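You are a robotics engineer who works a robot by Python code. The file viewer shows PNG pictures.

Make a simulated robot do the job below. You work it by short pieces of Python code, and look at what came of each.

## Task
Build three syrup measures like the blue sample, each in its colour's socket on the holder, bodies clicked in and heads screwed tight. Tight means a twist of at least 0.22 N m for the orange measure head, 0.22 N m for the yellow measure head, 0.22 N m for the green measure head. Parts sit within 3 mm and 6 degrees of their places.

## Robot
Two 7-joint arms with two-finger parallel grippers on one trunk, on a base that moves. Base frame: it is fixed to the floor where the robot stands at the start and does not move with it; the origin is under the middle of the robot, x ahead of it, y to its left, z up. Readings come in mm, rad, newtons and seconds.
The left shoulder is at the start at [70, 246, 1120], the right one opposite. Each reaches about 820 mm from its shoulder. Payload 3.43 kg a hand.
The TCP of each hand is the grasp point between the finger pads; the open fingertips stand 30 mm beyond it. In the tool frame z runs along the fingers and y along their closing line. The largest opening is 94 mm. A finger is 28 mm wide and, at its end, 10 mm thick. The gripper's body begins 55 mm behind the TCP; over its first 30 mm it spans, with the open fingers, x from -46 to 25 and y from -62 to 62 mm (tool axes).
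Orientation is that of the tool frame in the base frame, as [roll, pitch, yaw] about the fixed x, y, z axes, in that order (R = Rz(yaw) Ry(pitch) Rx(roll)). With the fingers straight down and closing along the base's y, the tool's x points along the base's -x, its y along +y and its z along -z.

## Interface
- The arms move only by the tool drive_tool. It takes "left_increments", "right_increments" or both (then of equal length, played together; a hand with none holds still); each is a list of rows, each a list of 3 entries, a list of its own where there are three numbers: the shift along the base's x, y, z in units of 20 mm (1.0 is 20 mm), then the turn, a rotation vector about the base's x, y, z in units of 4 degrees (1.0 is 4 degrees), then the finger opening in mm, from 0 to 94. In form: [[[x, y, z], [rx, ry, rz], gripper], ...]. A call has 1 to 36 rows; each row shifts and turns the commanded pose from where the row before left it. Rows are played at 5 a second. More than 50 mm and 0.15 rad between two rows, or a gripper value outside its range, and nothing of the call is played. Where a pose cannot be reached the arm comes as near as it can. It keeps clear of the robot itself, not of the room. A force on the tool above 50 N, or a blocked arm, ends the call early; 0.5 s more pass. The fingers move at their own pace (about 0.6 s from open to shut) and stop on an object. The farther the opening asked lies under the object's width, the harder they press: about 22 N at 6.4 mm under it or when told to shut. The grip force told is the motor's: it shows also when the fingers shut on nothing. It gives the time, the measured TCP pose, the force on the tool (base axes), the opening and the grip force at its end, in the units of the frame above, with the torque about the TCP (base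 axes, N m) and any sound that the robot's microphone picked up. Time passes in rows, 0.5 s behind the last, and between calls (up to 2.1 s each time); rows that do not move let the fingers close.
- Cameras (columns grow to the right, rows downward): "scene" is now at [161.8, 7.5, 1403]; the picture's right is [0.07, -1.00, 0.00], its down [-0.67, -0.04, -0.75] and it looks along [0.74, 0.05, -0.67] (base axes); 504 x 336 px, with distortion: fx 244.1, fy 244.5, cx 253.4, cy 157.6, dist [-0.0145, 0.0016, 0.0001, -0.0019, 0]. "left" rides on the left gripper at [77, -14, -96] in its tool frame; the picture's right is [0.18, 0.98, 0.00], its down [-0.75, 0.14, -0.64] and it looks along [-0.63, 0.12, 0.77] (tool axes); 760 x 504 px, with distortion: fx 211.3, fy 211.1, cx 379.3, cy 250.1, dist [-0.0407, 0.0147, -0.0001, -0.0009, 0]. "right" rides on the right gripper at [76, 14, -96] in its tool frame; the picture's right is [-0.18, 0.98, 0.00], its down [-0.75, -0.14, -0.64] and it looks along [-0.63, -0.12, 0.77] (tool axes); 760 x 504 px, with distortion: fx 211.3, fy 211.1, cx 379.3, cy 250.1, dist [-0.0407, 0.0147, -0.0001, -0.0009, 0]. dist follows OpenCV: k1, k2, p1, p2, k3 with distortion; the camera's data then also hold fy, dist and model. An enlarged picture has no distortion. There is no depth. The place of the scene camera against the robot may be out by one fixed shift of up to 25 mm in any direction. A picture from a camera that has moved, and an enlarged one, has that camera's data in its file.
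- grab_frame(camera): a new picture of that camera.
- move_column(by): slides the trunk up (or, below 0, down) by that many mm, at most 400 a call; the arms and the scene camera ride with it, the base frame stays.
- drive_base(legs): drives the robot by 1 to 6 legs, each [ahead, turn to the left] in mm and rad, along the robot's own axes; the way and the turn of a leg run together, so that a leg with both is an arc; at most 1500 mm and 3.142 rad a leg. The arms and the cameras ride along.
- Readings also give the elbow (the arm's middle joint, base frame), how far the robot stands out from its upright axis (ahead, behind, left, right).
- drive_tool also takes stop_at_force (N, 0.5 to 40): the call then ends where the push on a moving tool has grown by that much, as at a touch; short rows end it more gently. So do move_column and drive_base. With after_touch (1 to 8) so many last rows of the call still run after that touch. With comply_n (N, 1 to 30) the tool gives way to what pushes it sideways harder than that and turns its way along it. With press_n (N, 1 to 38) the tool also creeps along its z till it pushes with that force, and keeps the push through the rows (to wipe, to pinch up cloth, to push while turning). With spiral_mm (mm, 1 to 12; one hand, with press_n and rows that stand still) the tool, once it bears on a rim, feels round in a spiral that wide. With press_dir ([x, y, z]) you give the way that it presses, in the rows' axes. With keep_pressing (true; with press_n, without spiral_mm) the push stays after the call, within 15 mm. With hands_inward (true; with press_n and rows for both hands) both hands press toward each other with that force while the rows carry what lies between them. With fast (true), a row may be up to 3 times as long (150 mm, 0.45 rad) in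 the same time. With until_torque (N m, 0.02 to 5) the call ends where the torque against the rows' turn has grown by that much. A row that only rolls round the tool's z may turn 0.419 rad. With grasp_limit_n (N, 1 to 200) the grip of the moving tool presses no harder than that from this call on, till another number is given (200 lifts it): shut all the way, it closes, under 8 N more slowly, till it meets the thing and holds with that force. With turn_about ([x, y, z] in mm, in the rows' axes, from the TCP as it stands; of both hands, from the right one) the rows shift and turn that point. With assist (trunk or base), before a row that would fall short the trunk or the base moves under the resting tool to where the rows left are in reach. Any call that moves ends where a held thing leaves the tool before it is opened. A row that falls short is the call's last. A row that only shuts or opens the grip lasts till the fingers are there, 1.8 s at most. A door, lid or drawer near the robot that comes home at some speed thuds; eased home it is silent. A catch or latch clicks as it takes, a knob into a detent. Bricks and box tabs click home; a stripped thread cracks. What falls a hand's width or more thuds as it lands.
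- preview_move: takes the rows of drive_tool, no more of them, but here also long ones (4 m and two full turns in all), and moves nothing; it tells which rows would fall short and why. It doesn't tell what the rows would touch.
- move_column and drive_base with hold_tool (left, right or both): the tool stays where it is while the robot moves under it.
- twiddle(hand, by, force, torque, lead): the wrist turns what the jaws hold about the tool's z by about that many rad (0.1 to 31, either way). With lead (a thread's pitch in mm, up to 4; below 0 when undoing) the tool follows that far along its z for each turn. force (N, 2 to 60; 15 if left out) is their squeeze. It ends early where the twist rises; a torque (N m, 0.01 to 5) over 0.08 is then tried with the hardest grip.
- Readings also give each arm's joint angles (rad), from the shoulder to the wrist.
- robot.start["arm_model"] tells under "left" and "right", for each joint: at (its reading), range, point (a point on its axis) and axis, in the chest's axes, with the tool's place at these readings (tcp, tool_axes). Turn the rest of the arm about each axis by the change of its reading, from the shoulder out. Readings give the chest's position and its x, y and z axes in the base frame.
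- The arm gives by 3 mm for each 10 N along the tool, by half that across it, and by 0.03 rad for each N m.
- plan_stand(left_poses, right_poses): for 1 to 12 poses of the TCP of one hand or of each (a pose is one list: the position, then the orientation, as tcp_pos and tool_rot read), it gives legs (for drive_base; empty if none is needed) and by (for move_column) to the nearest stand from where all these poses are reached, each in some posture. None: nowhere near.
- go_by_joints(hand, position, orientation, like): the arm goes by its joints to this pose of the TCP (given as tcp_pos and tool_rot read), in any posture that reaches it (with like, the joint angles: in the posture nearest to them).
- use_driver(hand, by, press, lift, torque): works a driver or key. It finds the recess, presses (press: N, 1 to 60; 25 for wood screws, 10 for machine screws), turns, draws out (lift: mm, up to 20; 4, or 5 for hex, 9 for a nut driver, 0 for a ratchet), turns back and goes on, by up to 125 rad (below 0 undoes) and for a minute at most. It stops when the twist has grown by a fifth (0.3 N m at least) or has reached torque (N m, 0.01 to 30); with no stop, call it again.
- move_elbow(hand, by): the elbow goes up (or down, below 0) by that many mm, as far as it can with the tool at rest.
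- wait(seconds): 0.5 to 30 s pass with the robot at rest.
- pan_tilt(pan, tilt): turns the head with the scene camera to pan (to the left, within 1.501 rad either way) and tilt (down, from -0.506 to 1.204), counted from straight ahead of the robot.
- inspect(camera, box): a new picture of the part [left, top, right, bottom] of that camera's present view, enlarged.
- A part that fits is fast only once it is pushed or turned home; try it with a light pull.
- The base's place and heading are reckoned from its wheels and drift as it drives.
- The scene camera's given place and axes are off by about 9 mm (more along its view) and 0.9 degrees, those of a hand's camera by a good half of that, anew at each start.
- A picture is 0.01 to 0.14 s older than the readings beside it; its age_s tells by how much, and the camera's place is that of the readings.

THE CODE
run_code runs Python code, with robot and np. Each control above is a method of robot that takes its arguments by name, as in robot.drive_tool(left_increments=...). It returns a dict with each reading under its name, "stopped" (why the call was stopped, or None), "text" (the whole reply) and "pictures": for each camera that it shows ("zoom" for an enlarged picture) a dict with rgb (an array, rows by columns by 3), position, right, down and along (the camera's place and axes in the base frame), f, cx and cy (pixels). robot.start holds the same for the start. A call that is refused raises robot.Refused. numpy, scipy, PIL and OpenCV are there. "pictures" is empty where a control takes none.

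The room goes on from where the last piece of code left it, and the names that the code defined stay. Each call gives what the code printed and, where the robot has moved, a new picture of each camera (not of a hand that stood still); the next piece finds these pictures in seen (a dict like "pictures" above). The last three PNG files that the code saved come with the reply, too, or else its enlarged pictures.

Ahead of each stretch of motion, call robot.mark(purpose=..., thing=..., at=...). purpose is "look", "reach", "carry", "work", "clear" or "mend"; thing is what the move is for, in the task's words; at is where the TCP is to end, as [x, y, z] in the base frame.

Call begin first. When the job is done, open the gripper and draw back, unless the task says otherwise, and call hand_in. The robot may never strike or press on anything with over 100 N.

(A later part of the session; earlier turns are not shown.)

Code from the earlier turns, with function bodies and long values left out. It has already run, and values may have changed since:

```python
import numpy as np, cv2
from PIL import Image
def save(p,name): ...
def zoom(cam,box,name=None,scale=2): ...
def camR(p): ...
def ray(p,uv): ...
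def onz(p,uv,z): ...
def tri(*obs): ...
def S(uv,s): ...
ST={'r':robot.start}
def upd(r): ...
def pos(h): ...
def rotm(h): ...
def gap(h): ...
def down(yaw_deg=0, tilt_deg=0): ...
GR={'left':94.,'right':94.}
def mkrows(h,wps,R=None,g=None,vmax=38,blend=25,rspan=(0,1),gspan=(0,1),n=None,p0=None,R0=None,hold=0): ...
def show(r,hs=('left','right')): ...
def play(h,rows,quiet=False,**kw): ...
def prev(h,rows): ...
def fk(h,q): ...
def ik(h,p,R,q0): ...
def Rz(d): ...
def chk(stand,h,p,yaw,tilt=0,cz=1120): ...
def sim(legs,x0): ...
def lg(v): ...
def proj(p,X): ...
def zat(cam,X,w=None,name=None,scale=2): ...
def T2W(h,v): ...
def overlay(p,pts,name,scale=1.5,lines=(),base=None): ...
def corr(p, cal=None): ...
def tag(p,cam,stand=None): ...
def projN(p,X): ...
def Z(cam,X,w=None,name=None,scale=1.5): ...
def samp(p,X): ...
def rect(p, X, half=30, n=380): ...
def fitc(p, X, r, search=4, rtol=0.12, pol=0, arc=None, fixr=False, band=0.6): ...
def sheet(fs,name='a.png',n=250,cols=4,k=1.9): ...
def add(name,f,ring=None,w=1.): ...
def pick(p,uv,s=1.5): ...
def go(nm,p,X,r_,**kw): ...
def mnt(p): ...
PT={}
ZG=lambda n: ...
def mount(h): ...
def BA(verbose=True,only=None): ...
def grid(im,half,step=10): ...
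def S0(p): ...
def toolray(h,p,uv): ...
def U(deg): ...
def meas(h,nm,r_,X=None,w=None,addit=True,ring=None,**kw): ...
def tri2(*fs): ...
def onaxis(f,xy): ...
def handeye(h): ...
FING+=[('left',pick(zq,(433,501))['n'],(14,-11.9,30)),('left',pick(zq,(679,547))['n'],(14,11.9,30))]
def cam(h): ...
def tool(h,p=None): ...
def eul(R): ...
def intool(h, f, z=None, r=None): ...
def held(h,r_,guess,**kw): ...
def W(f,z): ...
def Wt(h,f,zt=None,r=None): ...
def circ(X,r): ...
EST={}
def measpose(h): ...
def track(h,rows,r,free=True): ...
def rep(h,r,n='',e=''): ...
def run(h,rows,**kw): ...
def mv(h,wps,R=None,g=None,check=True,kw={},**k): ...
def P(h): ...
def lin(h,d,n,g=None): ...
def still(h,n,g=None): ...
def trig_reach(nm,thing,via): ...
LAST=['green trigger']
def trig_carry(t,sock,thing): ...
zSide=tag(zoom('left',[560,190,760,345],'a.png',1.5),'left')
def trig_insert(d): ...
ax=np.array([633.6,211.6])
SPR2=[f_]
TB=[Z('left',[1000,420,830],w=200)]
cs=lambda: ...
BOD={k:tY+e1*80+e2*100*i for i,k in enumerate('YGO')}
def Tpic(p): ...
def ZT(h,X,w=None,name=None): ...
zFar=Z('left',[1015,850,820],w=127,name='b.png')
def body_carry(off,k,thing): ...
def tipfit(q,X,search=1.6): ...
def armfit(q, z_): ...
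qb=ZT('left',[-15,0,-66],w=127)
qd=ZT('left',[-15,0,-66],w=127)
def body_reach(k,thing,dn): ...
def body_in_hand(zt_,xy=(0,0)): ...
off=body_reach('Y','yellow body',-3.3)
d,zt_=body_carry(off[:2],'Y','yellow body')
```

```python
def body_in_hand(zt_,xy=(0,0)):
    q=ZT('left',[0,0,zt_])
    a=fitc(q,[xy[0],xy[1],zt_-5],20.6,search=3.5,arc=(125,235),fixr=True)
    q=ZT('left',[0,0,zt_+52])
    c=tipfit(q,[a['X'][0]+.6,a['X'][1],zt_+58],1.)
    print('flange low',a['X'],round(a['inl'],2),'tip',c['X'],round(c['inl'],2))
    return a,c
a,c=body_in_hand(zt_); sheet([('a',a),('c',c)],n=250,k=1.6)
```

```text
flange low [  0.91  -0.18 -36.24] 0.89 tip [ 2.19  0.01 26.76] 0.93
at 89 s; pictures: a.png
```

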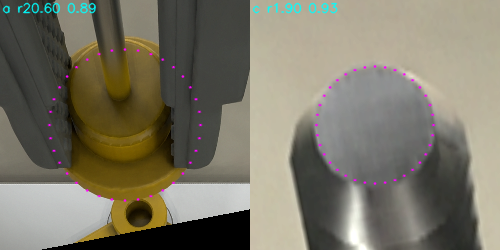

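```python
def body_insert(d,thing):
    z0=P('left')[2]
    robot.mark(purpose='work',thing=thing,at=(P('left')+[d[0],d[1],-29]).tolist())
    r=run('left',lin('left',[d[0],d[1],-10],2)+lin('left',[0,0,-8],2)+lin('left',[0,0,-17],9),stop_at_force=8)
    print('went',z0-P('left')[2]); return r
r=body_insert([-2.05,-.15],'yellow body')
qb=ZT('left',[-15,0,-66],w=127)
if 'snap' in r['text']:
    r=run('left',lin('left',[0,0,3.5+max(0,r['left_ft_force'][2])*.45],3),stop_at_force=None) if False else run('left',lin('left',[0,0,3.5+max(0,r['left_ft_force'][2])*.45],3))
    qd=ZT('left',[-15,0,-66],w=127)
    Image.fromarray(np.hstack([grid(rect(q,[-10,0,-66],45,500),45) for q in (qb,qd)])).save('a.png')
```

```text
left 13 at [638.9  -99.36 911.25] dev [ 0.62 -1.27  6.07] eul [0.02 0.02 0.97] F [0.7, 0.4, 0.5] T [0.05, 0.02, 0.01] gap 25.9 22.0 q [2.32, 0.07, 0.82, 1.86, -0.56, -1.02, 1.92] t 92.1
   stopped: stopped in row 13 (left hand): the force on the tool changed by as much as was asked; the commanded pose now lies on the row's line, as far along as the tool got {'heard': 'snap', 'stopped in row 13 (left hand)': "the force on the tool changed by as much as was asked; the commanded pose now lies on the row's line, as far along as the tool got"}
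went 28.930471766341157
left 3 at [638.61 -99.39 915.05] dev [-0.73 -0.08  0.18] eul [0.03 0.04 0.98] F [0.1, 0.1, -0.5] T [0.03, 0.0, -0.02] gap 25.9 22.2 q [2.32, 0.07, 0.82, 1.86, -0.55, -1.03, 1.92] t 93.1
at 93 s; pictures: scene, left, a.png
```

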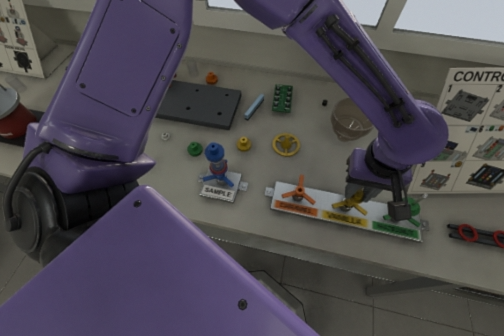

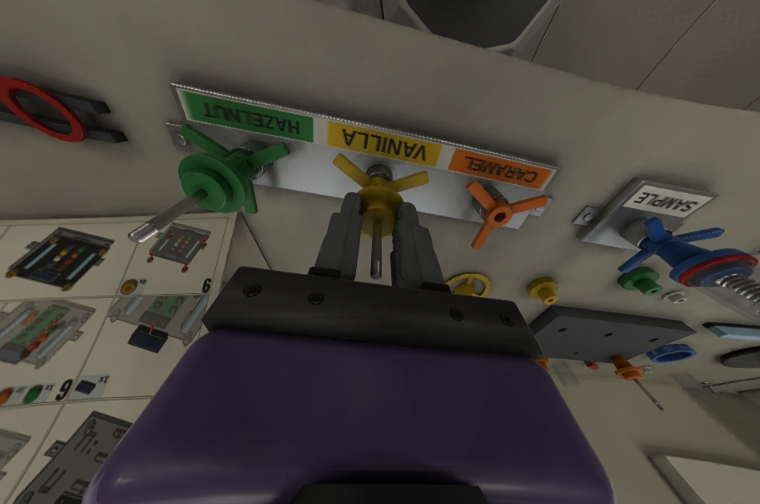

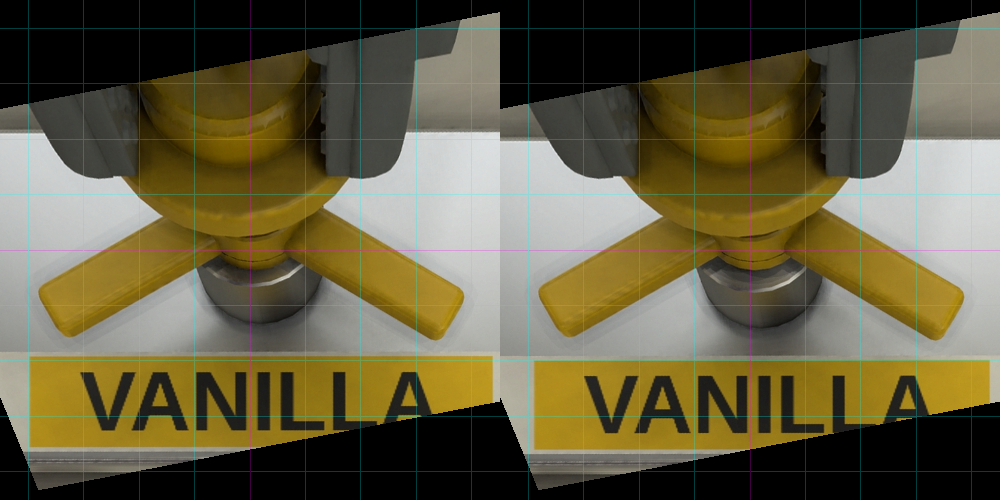

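```python
off=body_reach('O','orange body',-3.9)
TB.append(Z('left',[1000,425,830],w=150))
FAR=[Z('left',[1003,795,825],w=127),Z('left',[1030,905,812],w=127),Z('left',[790,965,830],w=127)]
d3=meas('left','disc3',3.5,pol=1,search=5)
Image.fromarray(np.hstack([f['rgb'] for f in FAR[:2]])).save('a.png'); Image.fromarray(np.hstack([FAR[2]['rgb'],TB[-1]['rgb'][:504]])).save('b.png')
```

```text
left 3 at [638.81 -99.08 911.46] dev [0.49 0.77 0.79] eul [0.04 0.04 1.01] F [0.3, 0.8, -0.6] T [0.0, -0.03, -0.01] gap 45.6 0.0 q [2.32, 0.06, 0.81, 1.86, -0.56, -1.02, 1.92] t 94.0
left 30 at [913.86 488.93 885.08] dev [-0.24  1.85 -1.04] eul [0.   0.03 0.83] F [-0.3, 0.2, -0.2] T [0.0, 0.01, 0.03] gap 45.6 0.1 q [2.45, 1.5, 0.49, 1.28, -0.96, -1.67, 0.68] t 100.4
flange low [ -0.93  -0.43 -37.38] 1.0 tip [ 0.12 -0.25 25.62] 1.0
disc3 [985.15 677.01 809.46] r 3.54 inl 0.97
Traceback (most recent call last):
  File "code50", line 6, in <module>
    Image.fromarray(np.hstack([f['rgb'] for f in FAR[:2]])).save('a.png'); Image.fromarray(np.hstack([FAR[2]['rgb'],TB[-1]['rgb'][:504]])).save('b.png')
                                                                                           ~~~~~~~~~^^^^^^^^^^^^^^^^^^^^^^^^^^^^^^^^^^^^^
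ValueError: all the input array dimensions except for the concatenation axis must match exactly, but along dimension 0, the array at index 0 has size 505 and the array at index 1 has size 504
at 100 s; pictures: scene, left, a.png
```

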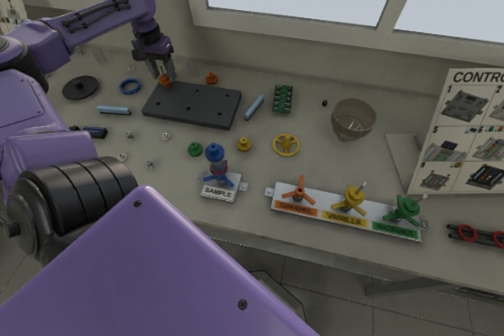

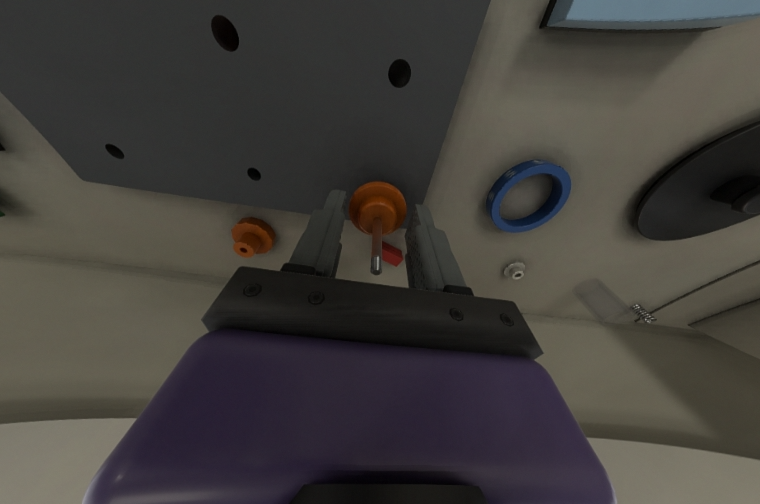

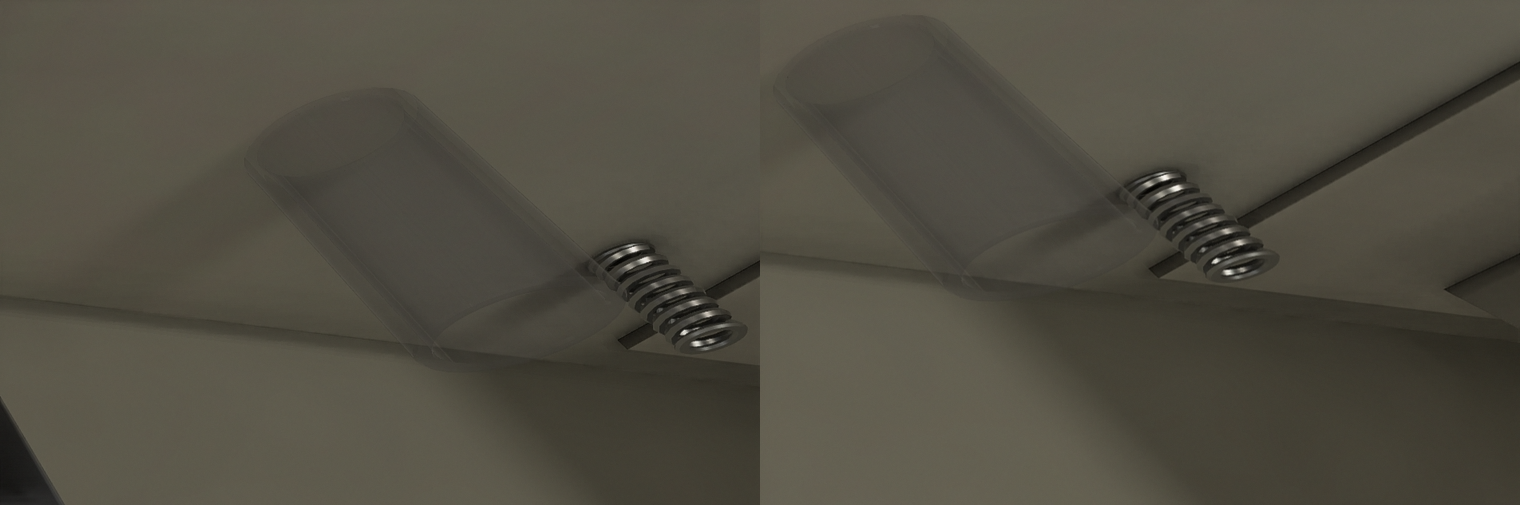

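```python
print(ST['r']['left_elbow'],ST['r']['stands out'],ST['r']['chest position'])
r_=robot.preview_move(left_increments=mkrows('left',[P('left')+[0,0,85],[805,215,968],[640,17,940]],down(.87),p0=EST['left'][0],R0=EST['left'][1])); print(r_.keys(),r_['text'])
Image.fromarray(FAR[2]['rgb']).save('a.png');Image.fromarray(TB[-1]['rgb']).save('b.png')
```

```text
[582.6, 511.3, 1131.1] [532.0, 272.0, 704.0, 500.0] [261.9, 70.5, 1122.1]
dict_keys(['stopped', 'text', 'every row is in reach', 'pictures']) every row is in reach
at 100 s; pictures: scene, a.png, b.png
```

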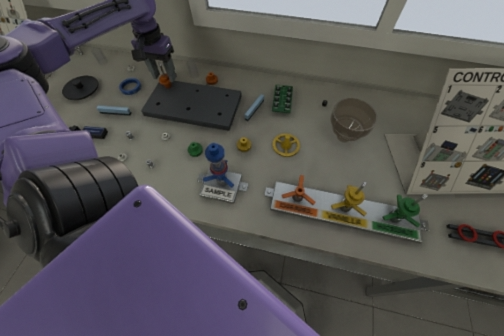

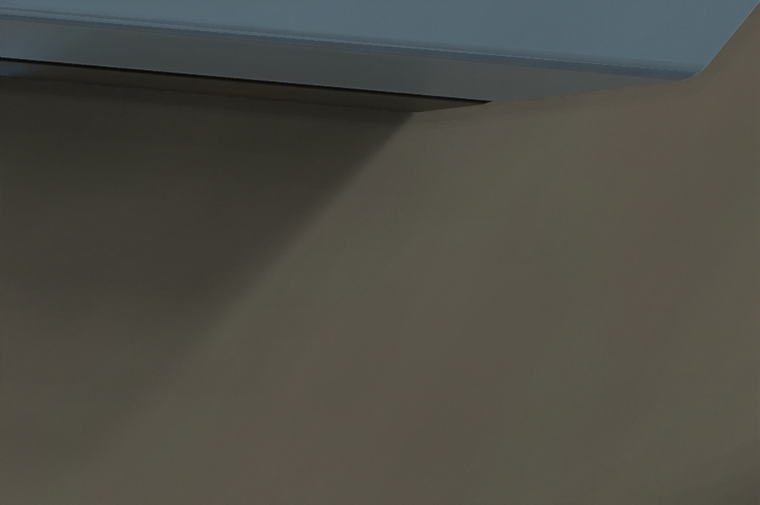

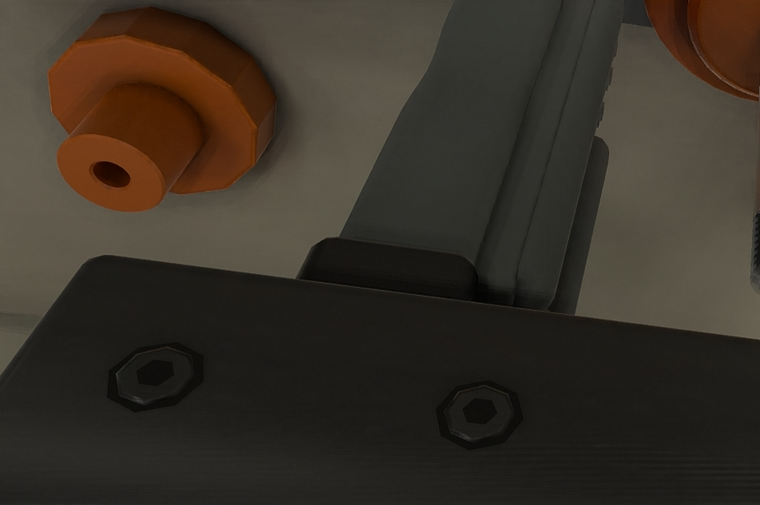

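```python
def body_carry(off,k,thing,dz):
    R=Rz(.87)
    run('left',lin('left',R@[off[0],off[1],0]+[0,0,dz],2)+still('left',2,0))
    zt_=-30.5; a,c=body_in_hand(zt_)
    p=P('left'); tg=PT['sock'+k].copy(); tg[2]=940
    robot.mark(purpose='carry',thing=thing,at=[tg[0],tg[1],910])
    mv('left',[p+[0,0,85],[805,195,968],tg+[10,15,28],tg],down(.87),blend=50)
    a2,c2=body_in_hand(zt_)
    hb=meas('left','hub',5.15,X=np.r_[PT['sock'+k][:2],846.6],arc=(105,255),addit=False,search=3,fixr=True)
    ho=meas('left','hub',10.85,X=np.r_[PT['sock'+k][:2],846.6],arc=(115,245),addit=False,search=3,fixr=True)
    sheet([('low',a2),('tip',c2),hb,ho],n=250,k=1.5)
    pt,Rt=tool('left'); w=pt+Rt@(a2['X']*[-1,1,-1]); print('flange low world',w,'offset',hb[1]['X']-w,ho[1]['X']-w)
    return hb[1]['X']-w,zt_
d,zt_=body_carry([-1.3,-.45],'O','orange body',-.8)
print(ST['r']['left_elbow'])
```

```text
left 4 at [912.71 488.38 884.55] dev [ 0.37 -0.19  0.67] eul [-0.01  0.02  0.79] F [-0.1, 0.6, 0.3] T [0.03, 0.03, 0.02] gap 25.7 21.7 q [2.46, 1.51, 0.49, 1.28, -0.96, -1.68, 0.68] t 101.7
   stopped: None {'left_mean force': [0.11, -0.05, 0.1]}
flange low [ -0.51  -0.29 -35.5 ] 0.92 tip [-0.44 -0.19 27.5 ] 0.91
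left 24 at [637.35  17.7  939.98] dev [-0.41  1.58 -0.05] eul [-0.02  0.01  0.82] F [0.9, 0.3, -0.1] T [0.03, -0.01, 0.01] gap 25.7 22.0 q [2.35, 0.59, 0.87, 2.25, -0.81, -1.24, 2.1] t 107.0
flange low [ -0.37  -0.33 -35.5 ] 0.66 tip [-0.31 -0.15 27.5 ] 0.86
hub [638.27  15.92 846.6 ] r 5.15 inl 1.00
hub [638.16  15.94 846.6 ] r 10.85 inl 0.92
flange low world [637.15  17.91 903.11] offset [  1.12  -1.99 -56.51] [  1.01  -1.97 -56.51]
[661.9, 314.5, 1284.2]
at 107 s; pictures: scene, left, a.png
```

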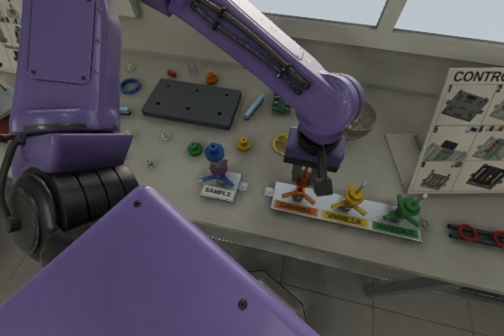

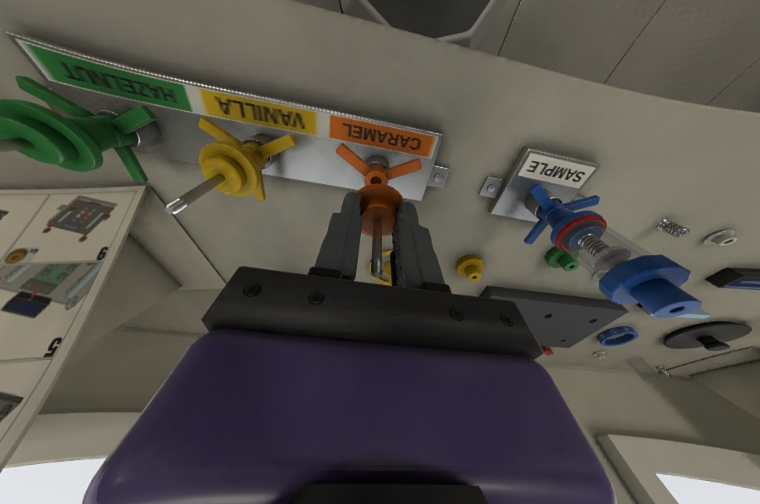

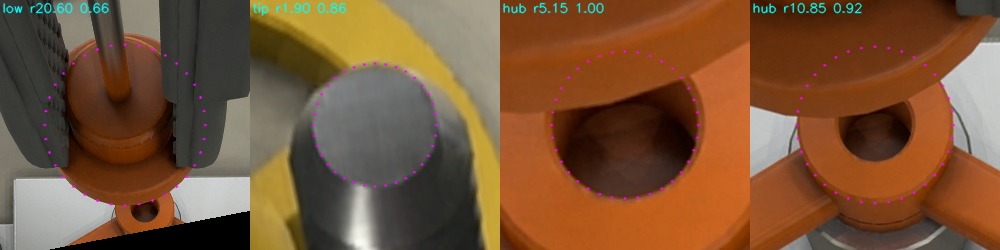

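```python
zSam=Z('left',[633.6,211.6,925],w=170); SPR1=[Z('left',[636,416,812])]
r=body_insert([.85,-1.9],'orange body')
qb=ZT('left',[-15,0,-66],w=127)
if 'snap' in r['text']:
    r=run('left',lin('left',[0,0,3.5+max(0,r['left_ft_force'][2])*.45],3))
    qd=ZT('left',[-15,0,-66],w=127)
    Image.fromarray(np.hstack([grid(rect(q,[-10,0,-66],45,400),45) for q in (qb,qd)])).save('a.png')
prof=[(874,20.6),(882,20.3),(888.6,12.5),(914,12),(925,7),(935,22),(946,22),(963,10),(963,3.3)]
overlay(zSam,[],'b.png',1.5,[circ(np.r_[ax,z_],r_) for z_,r_ in prof])
```

```text
left 13 at [636.93  16.1  913.08] dev [-1.27  0.31  8.09] eul [0.01 0.03 0.78] F [0.5, 1.1, -0.9] T [0.11, -0.03, 0.01] gap 25.7 22.0 q [2.28, 0.56, 0.85, 2.24, -0.9, -1.18, 2.12] t 109.9
   stopped: stopped in row 12 (left hand): the force on the tool changed by as much as was asked; the commanded pose now lies on the row's line, as far along as the tool got {'heard': 'snap', 'stopped in row 12 (left hand)': "the force on the tool changed by as much as was asked; the commanded pose now lies on the row's line, as far along as the tool got"}
went 26.906654579750125
left 3 at [637.09  16.23 916.57] dev [ 0.39  0.32 -0.  ] eul [0.02 0.03 0.77] F [-0.3, 0.6, -0.8] T [0.01, 0.02, -0.01] gap 25.7 21.8 q [2.29, 0.56, 0.85, 2.24, -0.89, -1.18, 2.12] t 110.7
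at 111 s; pictures: scene, left, a.png, b.png
```

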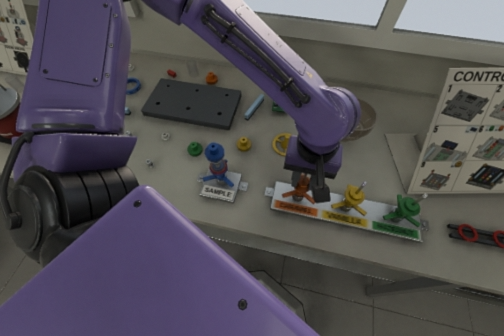

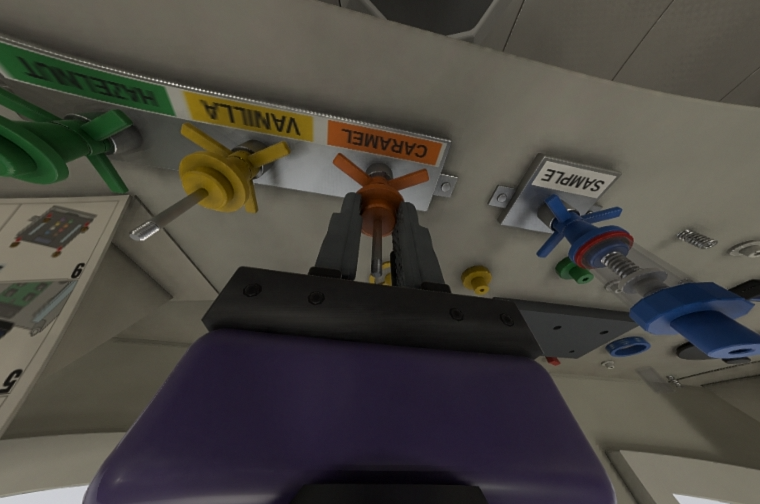

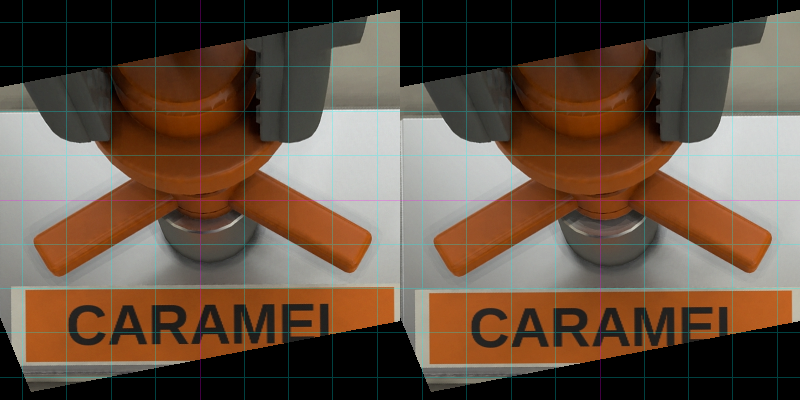

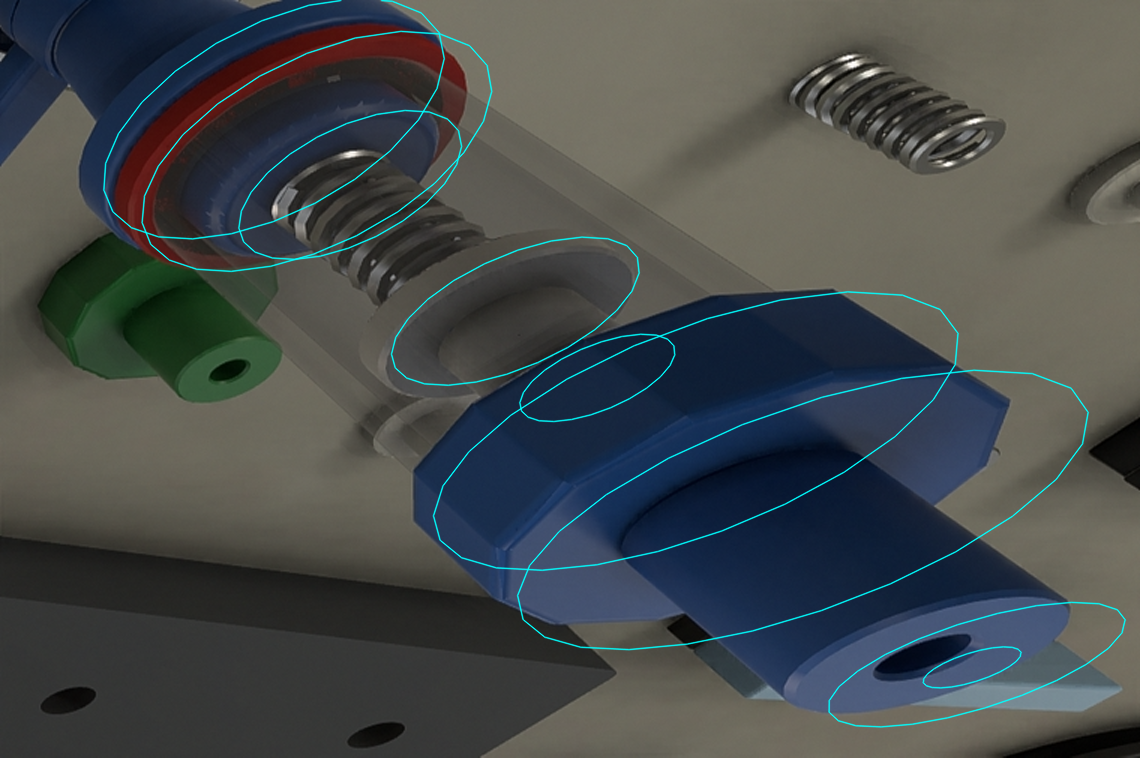

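```python
TAB=799.
def springtop(p,guess):
    f=fitc(p,guess,6.0,search=5,rtol=.1,band=.35); return f
fs=[]
for nm,p,g in [('s2',corr(SPR2[0]),[712,513,824]),('s1',corr(SPR1[0]),[636,416,824]),('s1b',corr(zSide),[636,416,824]),('s3',corr(FAR[1]),onz(corr(FAR[1]),(482,265),824)),('s3b',corr(zFar),onz(corr(zFar),S((838,451),1.5),824))]:
    f=springtop(p,g); fs.append((nm,f)); print(nm,f['X'],round(f['r'],2),f['inl'])
b=fitc(corr(SPR2[0]),np.r_[fs[0][1]['X'][:2],799.5],6.5,search=4,fixr=True,arc=(-40,50)); fs.append(('bot',b)); print(b['X'])
for nm,g in (('s1',[636,416,824]),('s2',[712,513,824])):
    f=fitc(Z('scene',g),g,5.2,search=5,rtol=.25,band=.8); fs.append((nm,f)); print(nm,f['X'],f['r'])
sheet(fs,n=200,cols=4,k=2.2)
print(tri2(fs[1][1],fs[-2][1]),tri2(fs[0][1],fs[-1][1]))
p=P('left')
rowsL=mkrows('left',[p+[0,0,100],[690,215,1025],[640,416,990],[636,416,840]],down(0),30,p0=EST['left'][0],R0=EST['left'][1],blend=45); prev('left',rowsL)
```

```text
s2 [709.33 516.56 824.  ] 6.13 0.95
s1 [634.34 411.1  824.  ] 5.27 0.35833333333333334
s1b [632.11 411.02 824.  ] 4.53 0.7
s3 [1014.    895.73  824.  ] 6.11 0.48333333333333334
s3b [1019.75  903.47  824.  ] 5.29 0.65
[708.15 517.48 799.5 ]
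s1 [633.2  413.76 824.  ] 4.538738980159054
s2 [707.92 516.78 824.  ] 3.513195827271021
(array([634.79, 415.57, 821.45]), [0.39, 0.39], [np.float64(5.33), np.float64(4.56)]) (array([708.42, 517.32, 823.09]), [0.17, 0.17], [np.float64(6.18), np.float64(3.52)])
every row is in reach
at 111 s; pictures: scene, a.png
```

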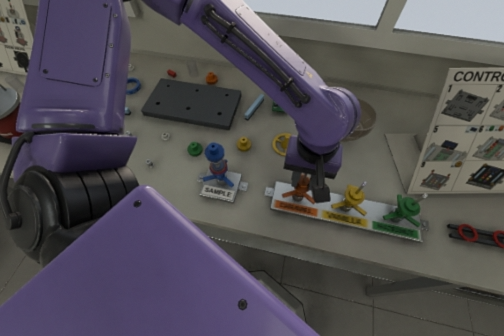

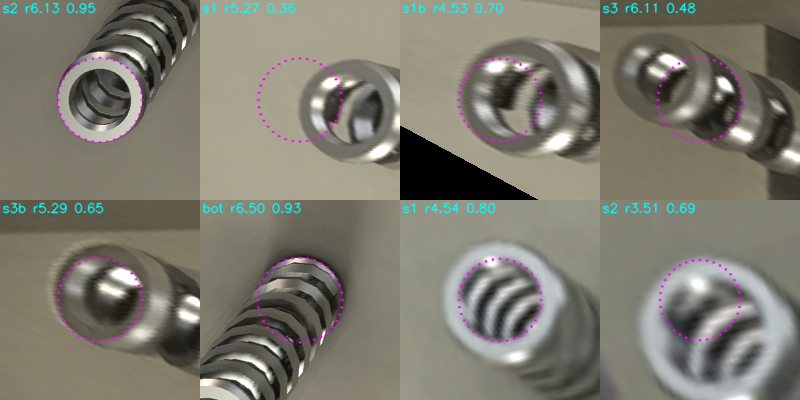

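```python
def mv2(L,Rr,check=True,kw={}):
    # L, Rr: dicts of mkrows arguments
    mk=lambda h,a,**k: mkrows(h,p0=EST[h][0],R0=EST[h][1],**{**a,**k})
    n=max(len(mk('left',L)),len(mk('right',Rr))); rl,rr=mk('left',L,n=n),mk('right',Rr,n=n)
    if check:
        t=robot.preview_move(left_increments=rl,right_increments=rr)['text']
        if not t.startswith('every'): print(t); raise RuntimeError('not in reach')
    r=upd(robot.drive_tool(left_increments=rl,right_increments=rr,**kw))
    for h,rows in(('left',rl),('right',rr)): GR[h]=rows[-1][2]; rep(h,r,n,track(h,rows,r))
    print('elbows',r['left_elbow'],r['right_elbow']); return r
robot.mark(purpose='clear',thing='orange body',at=(P('left')+[0,0,60]).tolist())
run('left',lin('left',[0,0,-4.3],2)+still('left',1,46))
p=P('left'); EST['right']=measpose('right')
g=np.r_[PT['ring1'][:2],857]
robot.mark(purpose='reach',thing='red seal ring',at=[g[0],g[1],838])
r=mv2(dict(wps=[p+[0,0,100],[705,215,1020],[636,412,960],[634,414.5,868]],R=down(0),g=30,blend=45,gspan=(.4,1)),
      dict(wps=[g+[-10,0,90],g],R=down(-88.1),g=58,blend=60,gspan=(.3,1)))
mnt(cam('right'));mnt(cam('left'))
z=Z('right',T2W('right',[0,0,45]),w=170,name='b.png')
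z=Z('left',T2W('left',[0,0,45]),w=130,name='c.png')
```

```text
left 3 at [637.15  16.16 912.71] dev [ 0.15 -0.18  1.09] eul [0.01 0.04 0.75] F [-0.1, -0.1, 1.5] T [0.02, 0.01, 0.01] gap 45.5 0.1 q [2.28, 0.56, 0.84, 2.24, -0.9, -1.18, 2.12] t 111.6
left hand would fall short: row 16 (row 16: joint 4 at its end (1 is at the shoulder); short by 38.0 mm and 0.0 rad; another posture of the arm reaches the last pose; with assist the robot looks for a place from which the rows are in reach)
Traceback (most recent call last):
  File "code55", line 17, in <module>
    r=mv2(dict(wps=[p+[0,0,100],[705,215,1020],[636,412,960],[634,414.5,868]],R=down(0),g=30,blend=45,gspan=(.4,1)),
  File "code55", line 8, in mv2
    if not t.startswith('every'): print(t); raise RuntimeError('not in reach')
                                            ^^^^^^^^^^^^^^^^^^^^^^^^^^^^^^^^^^
RuntimeError: not in reach
at 112 s; pictures: scene, left
```

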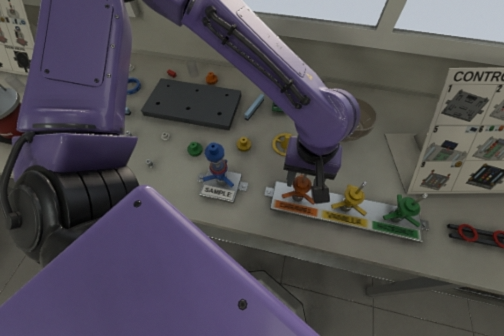

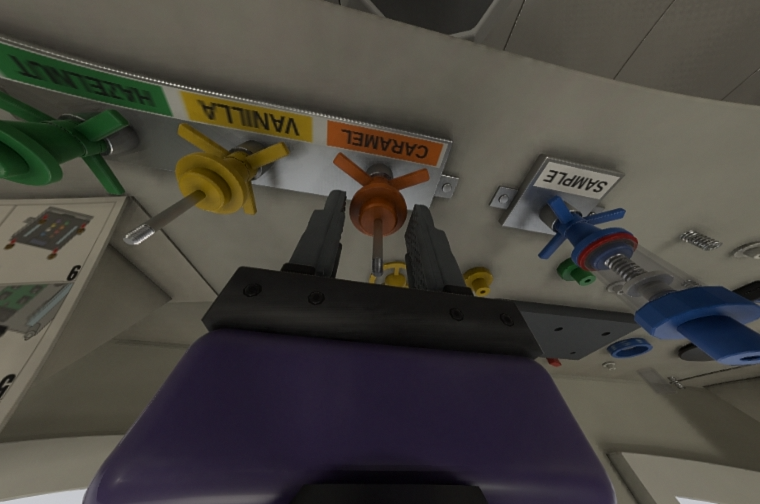

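```python
r=mv2(dict(wps=[p+[0,0,100],[745,190,1010],[715,385,925],[645,413,885],[634,414.5,868]],R=down(0),g=30,blend=50,gspan=(.4,1)),
      dict(wps=[g+[-10,0,90],g],R=down(-88.1),g=58,blend=60,gspan=(.3,1)))
mnt(cam('right'));mnt(cam('left'))
z=Z('right',T2W('right',[0,0,45]),w=170,name='b.png')
z=Z('left',T2W('left',[0,0,45]),w=130,name='c.png')
```

```text
left 23 at [633.07 414.52 868.32] dev [-2.33  0.06  0.79] eul [ 0.01 -0.   -0.03] F [0.2, -0.2, 0.3] T [-0.03, 0.0, 0.0] gap 29.6 0.1 q [1.95, 2.56, 1.15, 2.49, -1.2, -2.1, 1.12] t 116.7
right 23 at [ 643.65 -373.5   857.03] dev [0.96 0.48 0.07] eul [ -0.02  -0.01 -88.11] F [0.0, 0.7, 0.4] T [0.0, 0.03, -0.01] gap 58.1 0.1 q [2.19, 0.51, 0.45, 1.66, -0.66, -1.01, 1.97] t 116.7
elbows [312.9, 518.2, 1027.4] [378.2, -390.4, 1252.0]
at 117 s; pictures: scene, right, left, b.png, c.png
```

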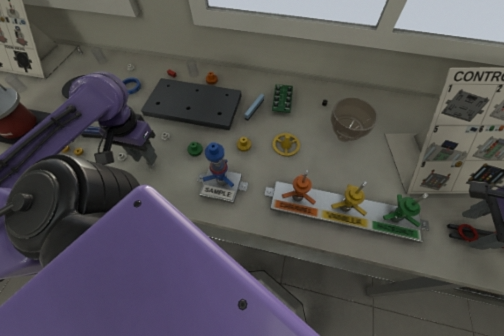

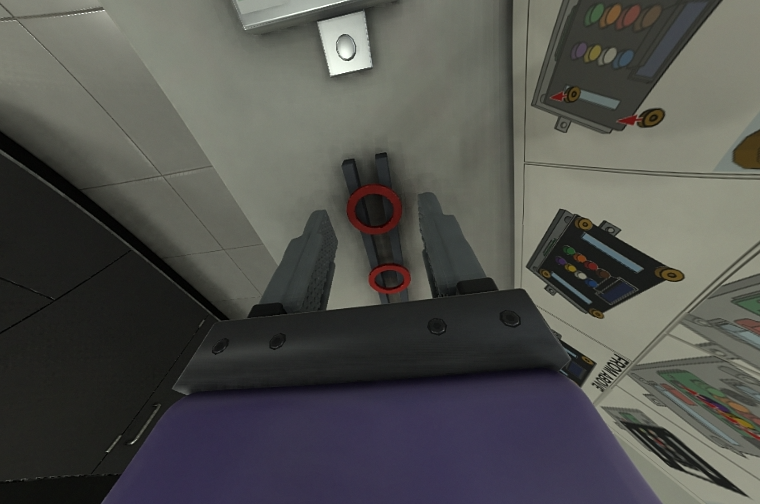

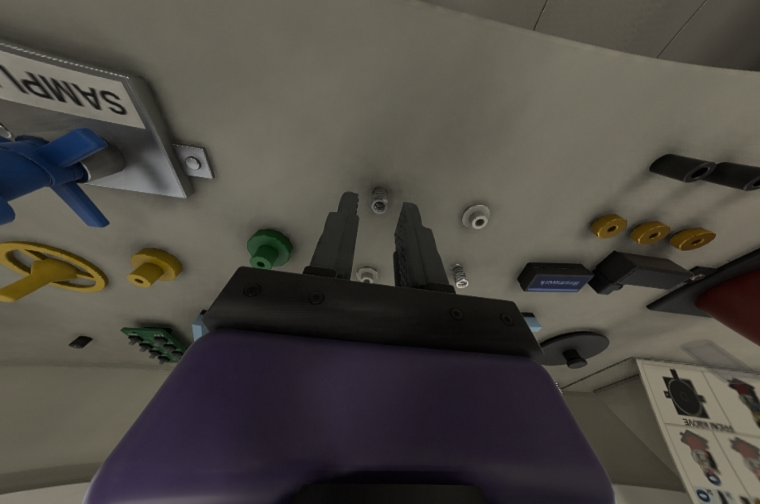

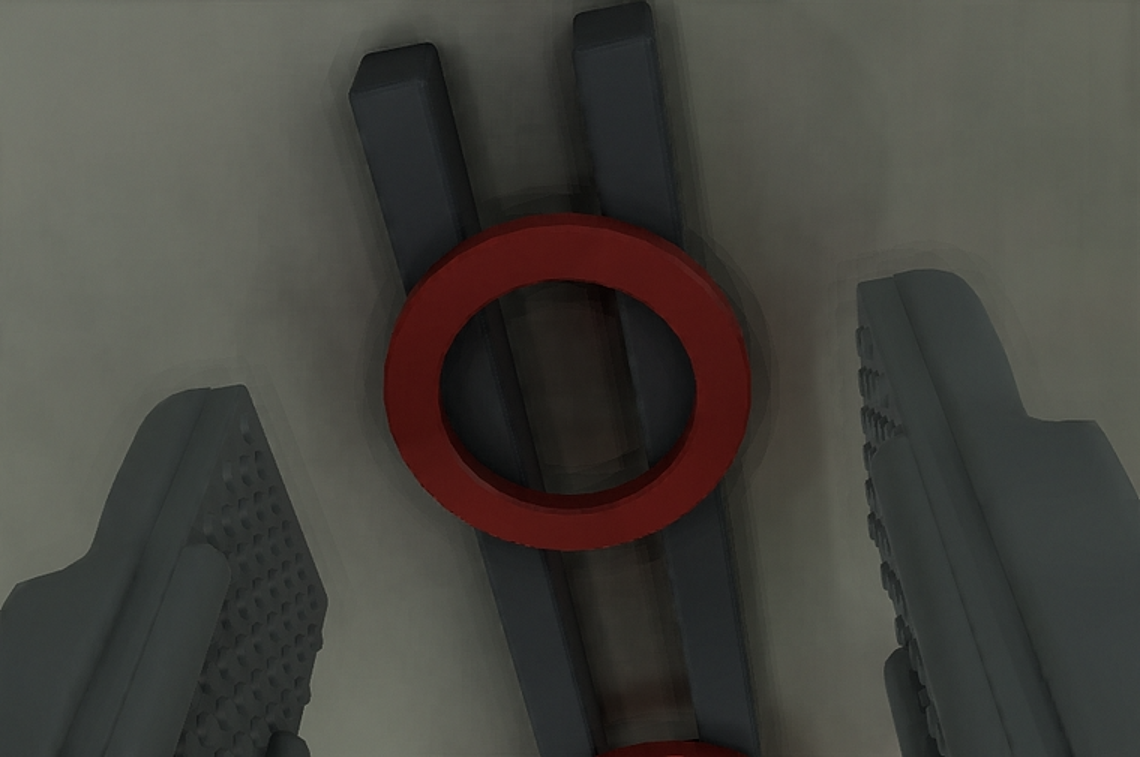

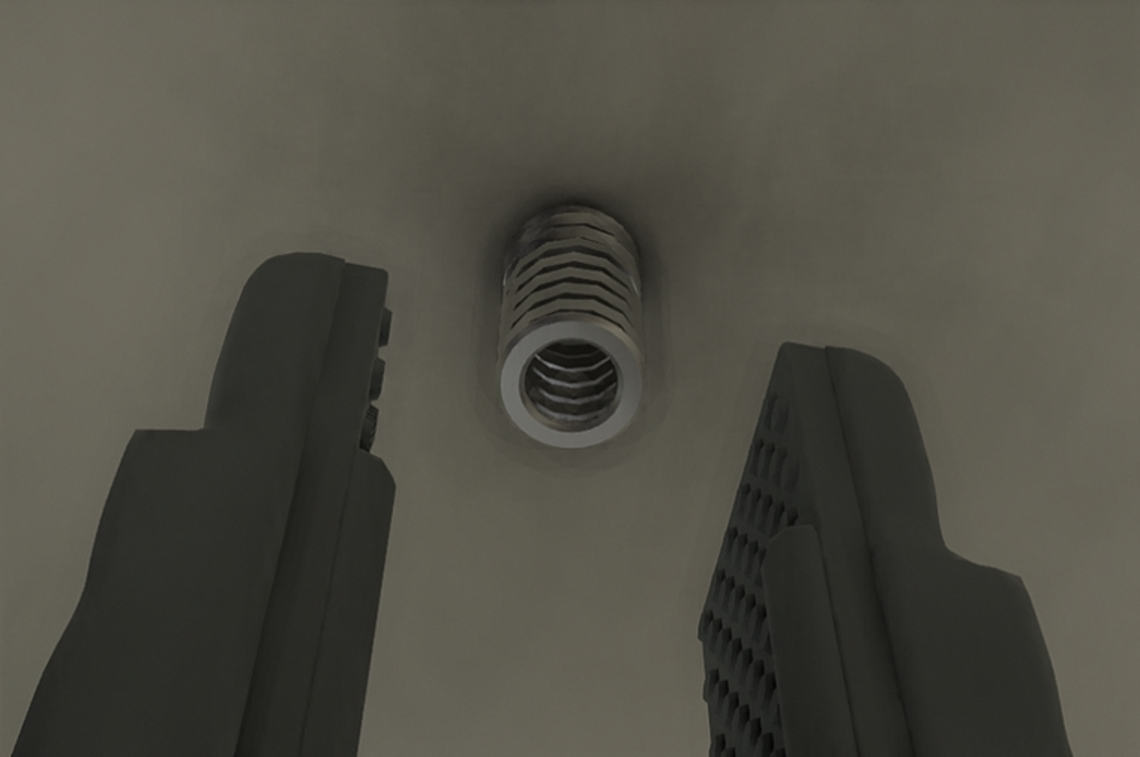

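```python
zr=Z('right',T2W('right',[0,0,45]),w=170)
fs=[meas('right','ring1',14.1,search=3,rtol=.05),meas('right','ring2',14.1,search=3,rtol=.05),meas('right','boltR',4.5,search=3),meas('left','disc2',3.5,pol=1,search=3),meas('left','headG',3.3,pol=1,search=3),meas('left','headY',3.3,pol=1,search=3)]
FING+=[('right',pick(zr,(245,385))['n'],(14,-29.05,30)),('right',pick(zr,(857,283))['n'],(14,29.05,30)),('right',pick(zr,(329,600))['n'],(-14,-29.05,30))]
sheet(fs,n=190,cols=6,k=1.6)
VV=BA(); handeye('right'); handeye('left')
def ring_in_hand(zt_,xy=(0,0),search=3):
    q=ZT('right',[0,0,zt_]); 
    a=fitc(q,[xy[0],xy[1],zt_],14.2,search=search,rtol=.04,arc=(95,265),band=.4)     # inner edge, near side
    b=fitc(q,[xy[0],xy[1],zt_],20.2,search=search,rtol=.04,arc=(-80,80),band=.4)     # outer edge, far side
    print('inner',a['X'],round(a['r'],2),round(a['inl'],2),'outer',b['X'],round(b['r'],2),round(b['inl'],2)); return a,b
a,b=ring_in_hand(PT['ring1'][2]-P('right')[2]); print(tool('right')[0],pos('right'))
sheet([('i',a),('o',b)],'b.png',n=300,k=1.6)
```

```text
ring1 [ 643.6  -374.9   812.74] r 13.95 inl 0.98
ring2 [ 646.07 -449.32  812.74] r 13.93 inl 0.99
boltR [ 643.72 -286.77  803.64] r 4.90 inl 0.94
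disc2 [637.94 506.56 809.46] r 3.65 inl 1.00
headG [710.04 317.29 826.51] r 3.31 inl 0.98
headY [759.28 188.42 826.51] r 3.16 inl 0.86
left [ 1.9   2.48 -0.41  1.86  0.88 -5.36] +- [0.28 0.39 0.54 1.84 0.97 0.84]
right [ 1.98 -0.87  5.86 -5.57 10.3  -1.32] +- [0.34 0.36 0.55 1.68 1.57 1.29]
scene [11.24 13.06 -5.51  6.91 -5.67  7.22] +- [3.54 3.76 3.18 3.72 3.24 2.31]
stands {0: array([ 0.09,  6.2 , 15.3 ])} rad {}
rms 0.2 [('boltR', 'right', 1, np.float64(0.75))]
{'boltL': [636.2, 88.8, 802.8], 'boltR': [643.4, -285.7, 802.8], 'disc1': [733.5, 419.9, 809.7], 'disc2': [637.7, 506.6, 809.7], 'disc3': [986.5, 677.6, 809.7], 'headG': [709.8, 317.3, 826.8], 'headO': [995.0, 369.8, 826.8], 'headY': [758.7, 188.6, 826.8], 'ring1': [643.4, -374.3, 812.8], 'ring2': [646.0, -449.4, 812.8], 'ring3': [648.5, -524.6, 812.8], 'sockG': [641.9, -213.1, 832.7], 'sockO': [637.6, 17.0, 832.7], 'sockY': [639.7, -98.2, 832.7], 'trigG': [837.9, 286.9, 832.8], 'trigO': [836.4, 387.0, 832.8], 'trigY': [834.6, 487.0, 832.8]}
right cam in tool [ 73.62  15.51 -89.16] [-0.48 -0.05  0.57 -0.18  0.41 -0.44] [ 0.23  0.01  0.11 -0.11  0.02 -0.09  0.05 -0.1  -0.02  0.32  0.37  0.43  0.18 -0.07  0.06  0.13 -0.3   0.1  -0.83  0.07 -0.57]
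left cam in tool [ 75.07 -12.77 -99.38] [-0.1   0.34  0.35 -0.42  0.04 -0.36] [ 0.47 -0.04  0.24 -0.6  -0.08 -0.37  0.14  0.03  0.07 -0.46  0.12 -0.29  0.17  0.7   0.08  0.27 -0.71  0.27]
inner [  1.47  -0.67 -44.22] 13.94 0.97 outer [  1.61  -0.67 -44.22] 19.8 0.98
[ 644.26 -373.14  857.19] [ 644.3 -372.9  857.3]
at 117 s; pictures: a.png, b.png
```

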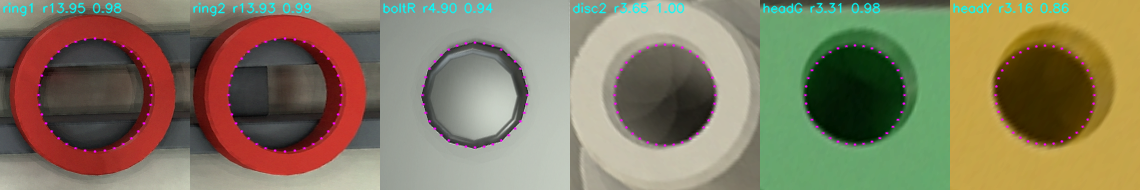

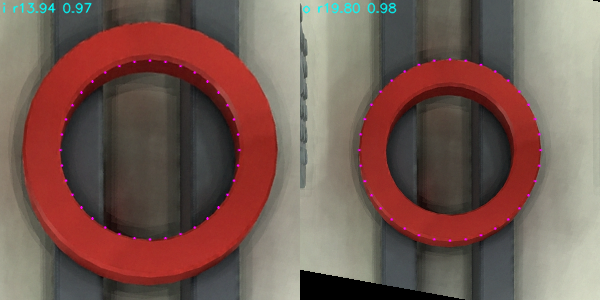

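```python
YR=-88.1
def ring_in_hand(zt_,xy=(0,0),search=3):
    q=ZT('right',[0,0,zt_]); 
    a=fitc(q,[xy[0],xy[1],zt_],13.95,search=search,rtol=.04,arc=(95,265),band=.4)
    b=fitc(q,[xy[0],xy[1],zt_],19.8,search=search,rtol=.04,arc=(-75,75),band=.4)
    print('inner',a['X'],round(a['r'],2),round(a['inl'],2),'outer',b['X'],round(b['r'],2),round(b['inl'],2)); return a,b
def ring_carry(off,dz,k):
    n=3 if dz<-8 else 1
    run('right',mkrows('right',[P('right')+Rz(YR)@[off[0],off[1],dz]],p0=P('right'),R0=EST['right'][1],n=n+1)+still('right',2,35))
    a,b=ring_in_hand(-24.6)
    p=P('right'); tg=np.r_[PT['sock'+k][:2],926]
    robot.mark(purpose='carry',thing='red seal ring',at=[tg[0],tg[1],908])
    mv('right',[np.r_[p[:2],986],np.r_[tg[:2],986],tg],down(YR),blend=40)
    a,b=ring_in_hand(-24.6)
    z=Z('right',T2W('right',[0,0,30]),name='b.png'); return a,b
robot.mark(purpose='reach',thing='red seal ring',at=[643.4,-374.3,837.5])
a,b=ring_carry((1.7,-.7),-20,'G')
```

```text
right 6 at [ 643.17 -375.23  836.84] dev [ 0.39  0.   -0.47] eul [ -0.04  -0.   -88.15] F [-0.6, -0.5, -0.4] T [-0.03, 0.0, 0.01] gap 39.5 13.0 q [2.15, 0.49, 0.44, 1.64, -0.68, -0.96, 1.96] t 118.8
   stopped: None {'right_mean force': [0.06, -0.14, -0.14]}
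inner [  0.67  -0.1  -24.6 ] 14.11 0.72 outer [  1.    -0.88 -24.6 ] 20.15 0.68
right 13 at [ 641.13 -212.96  925.63] dev [-2.03  0.28 -0.93] eul [ -0.02   0.   -88.13] F [-1.0, 0.1, 0.0] T [-0.01, -0.01, 0.0] gap 39.5 12.8 q [2.42, 0.24, 0.59, 1.88, -0.48, -1.0, 2.27] t 121.9
inner [  0.7   -0.11 -24.6 ] 14.1 0.66 outer [  0.76  -0.88 -24.6 ] 20.29 0.7
at 122 s; pictures: scene, right, b.png
```

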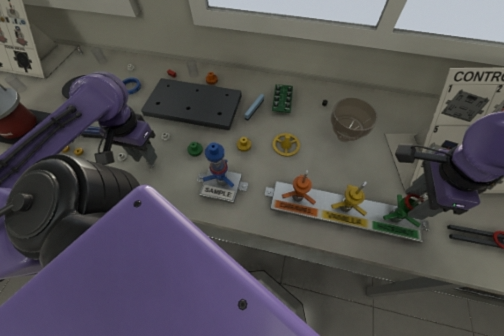

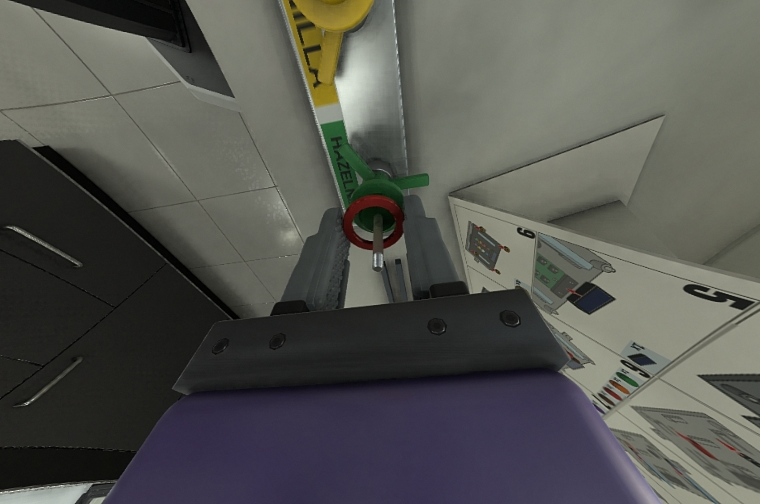

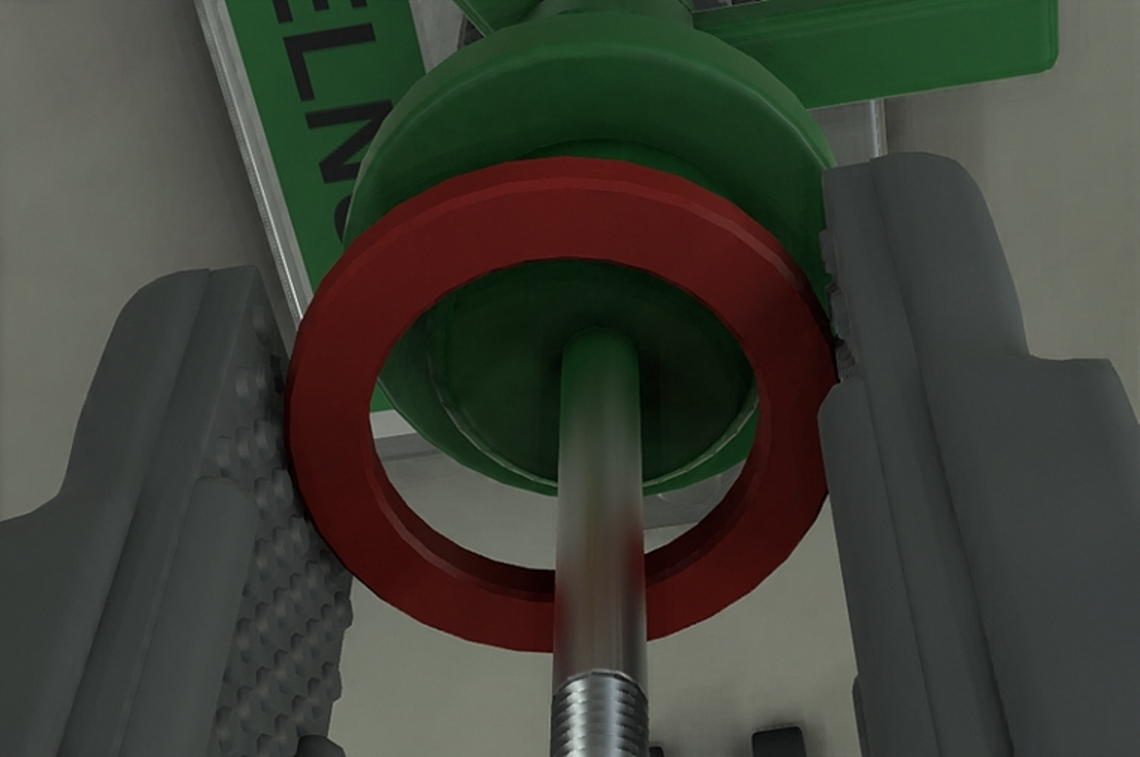

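```python
def ring_vs_body(name='a.png'):
    zc=P('right')[2]
    q=ZT('right',[0,0,-30],w=150); 
    ri=fitc(q,[0,0,-24.6],13.95,search=2.5,rtol=.03,arc=(80,280),band=.3); ro=fitc(q,ri['X'],19.8,search=1,rtol=.03,arc=(-60,60),band=.3)
    fl=fitc(q,[0,0,874-zc],20.6,search=4,arc=(130,230),fixr=True)
    ff=fitc(q,np.r_[fl['X'][:2],879-zc],20.6,search=1.5,arc=(-60,60),fixr=True)
    tp=tipfit(ZT('right',[0,0,937-zc-5]),[fl['X'][0],fl['X'][1],937-zc],1.5)
    fs=[('ri',ri),('ro',ro),('fl',fl),('ff',ff),('tip',tp)]
    for n,f in fs: print(n,f['X'],round(f['r'],2),round(f['inl'],2))
    sheet(fs,name,n=230,cols=5,k=1.4); return fs
fs=ring_vs_body()
```

```text
ri [  0.71  -0.14 -24.6 ] 14.08 0.62
ro [  0.7   -0.96 -24.6 ] 20.35 0.78
fl [  1.22   2.01 -51.63] 20.6 0.78
ff [  1.94   1.88 -46.63] 20.6 0.57
tip [ 3.96  1.49 11.37] 1.9 0.82
at 122 s; pictures: a.png
```

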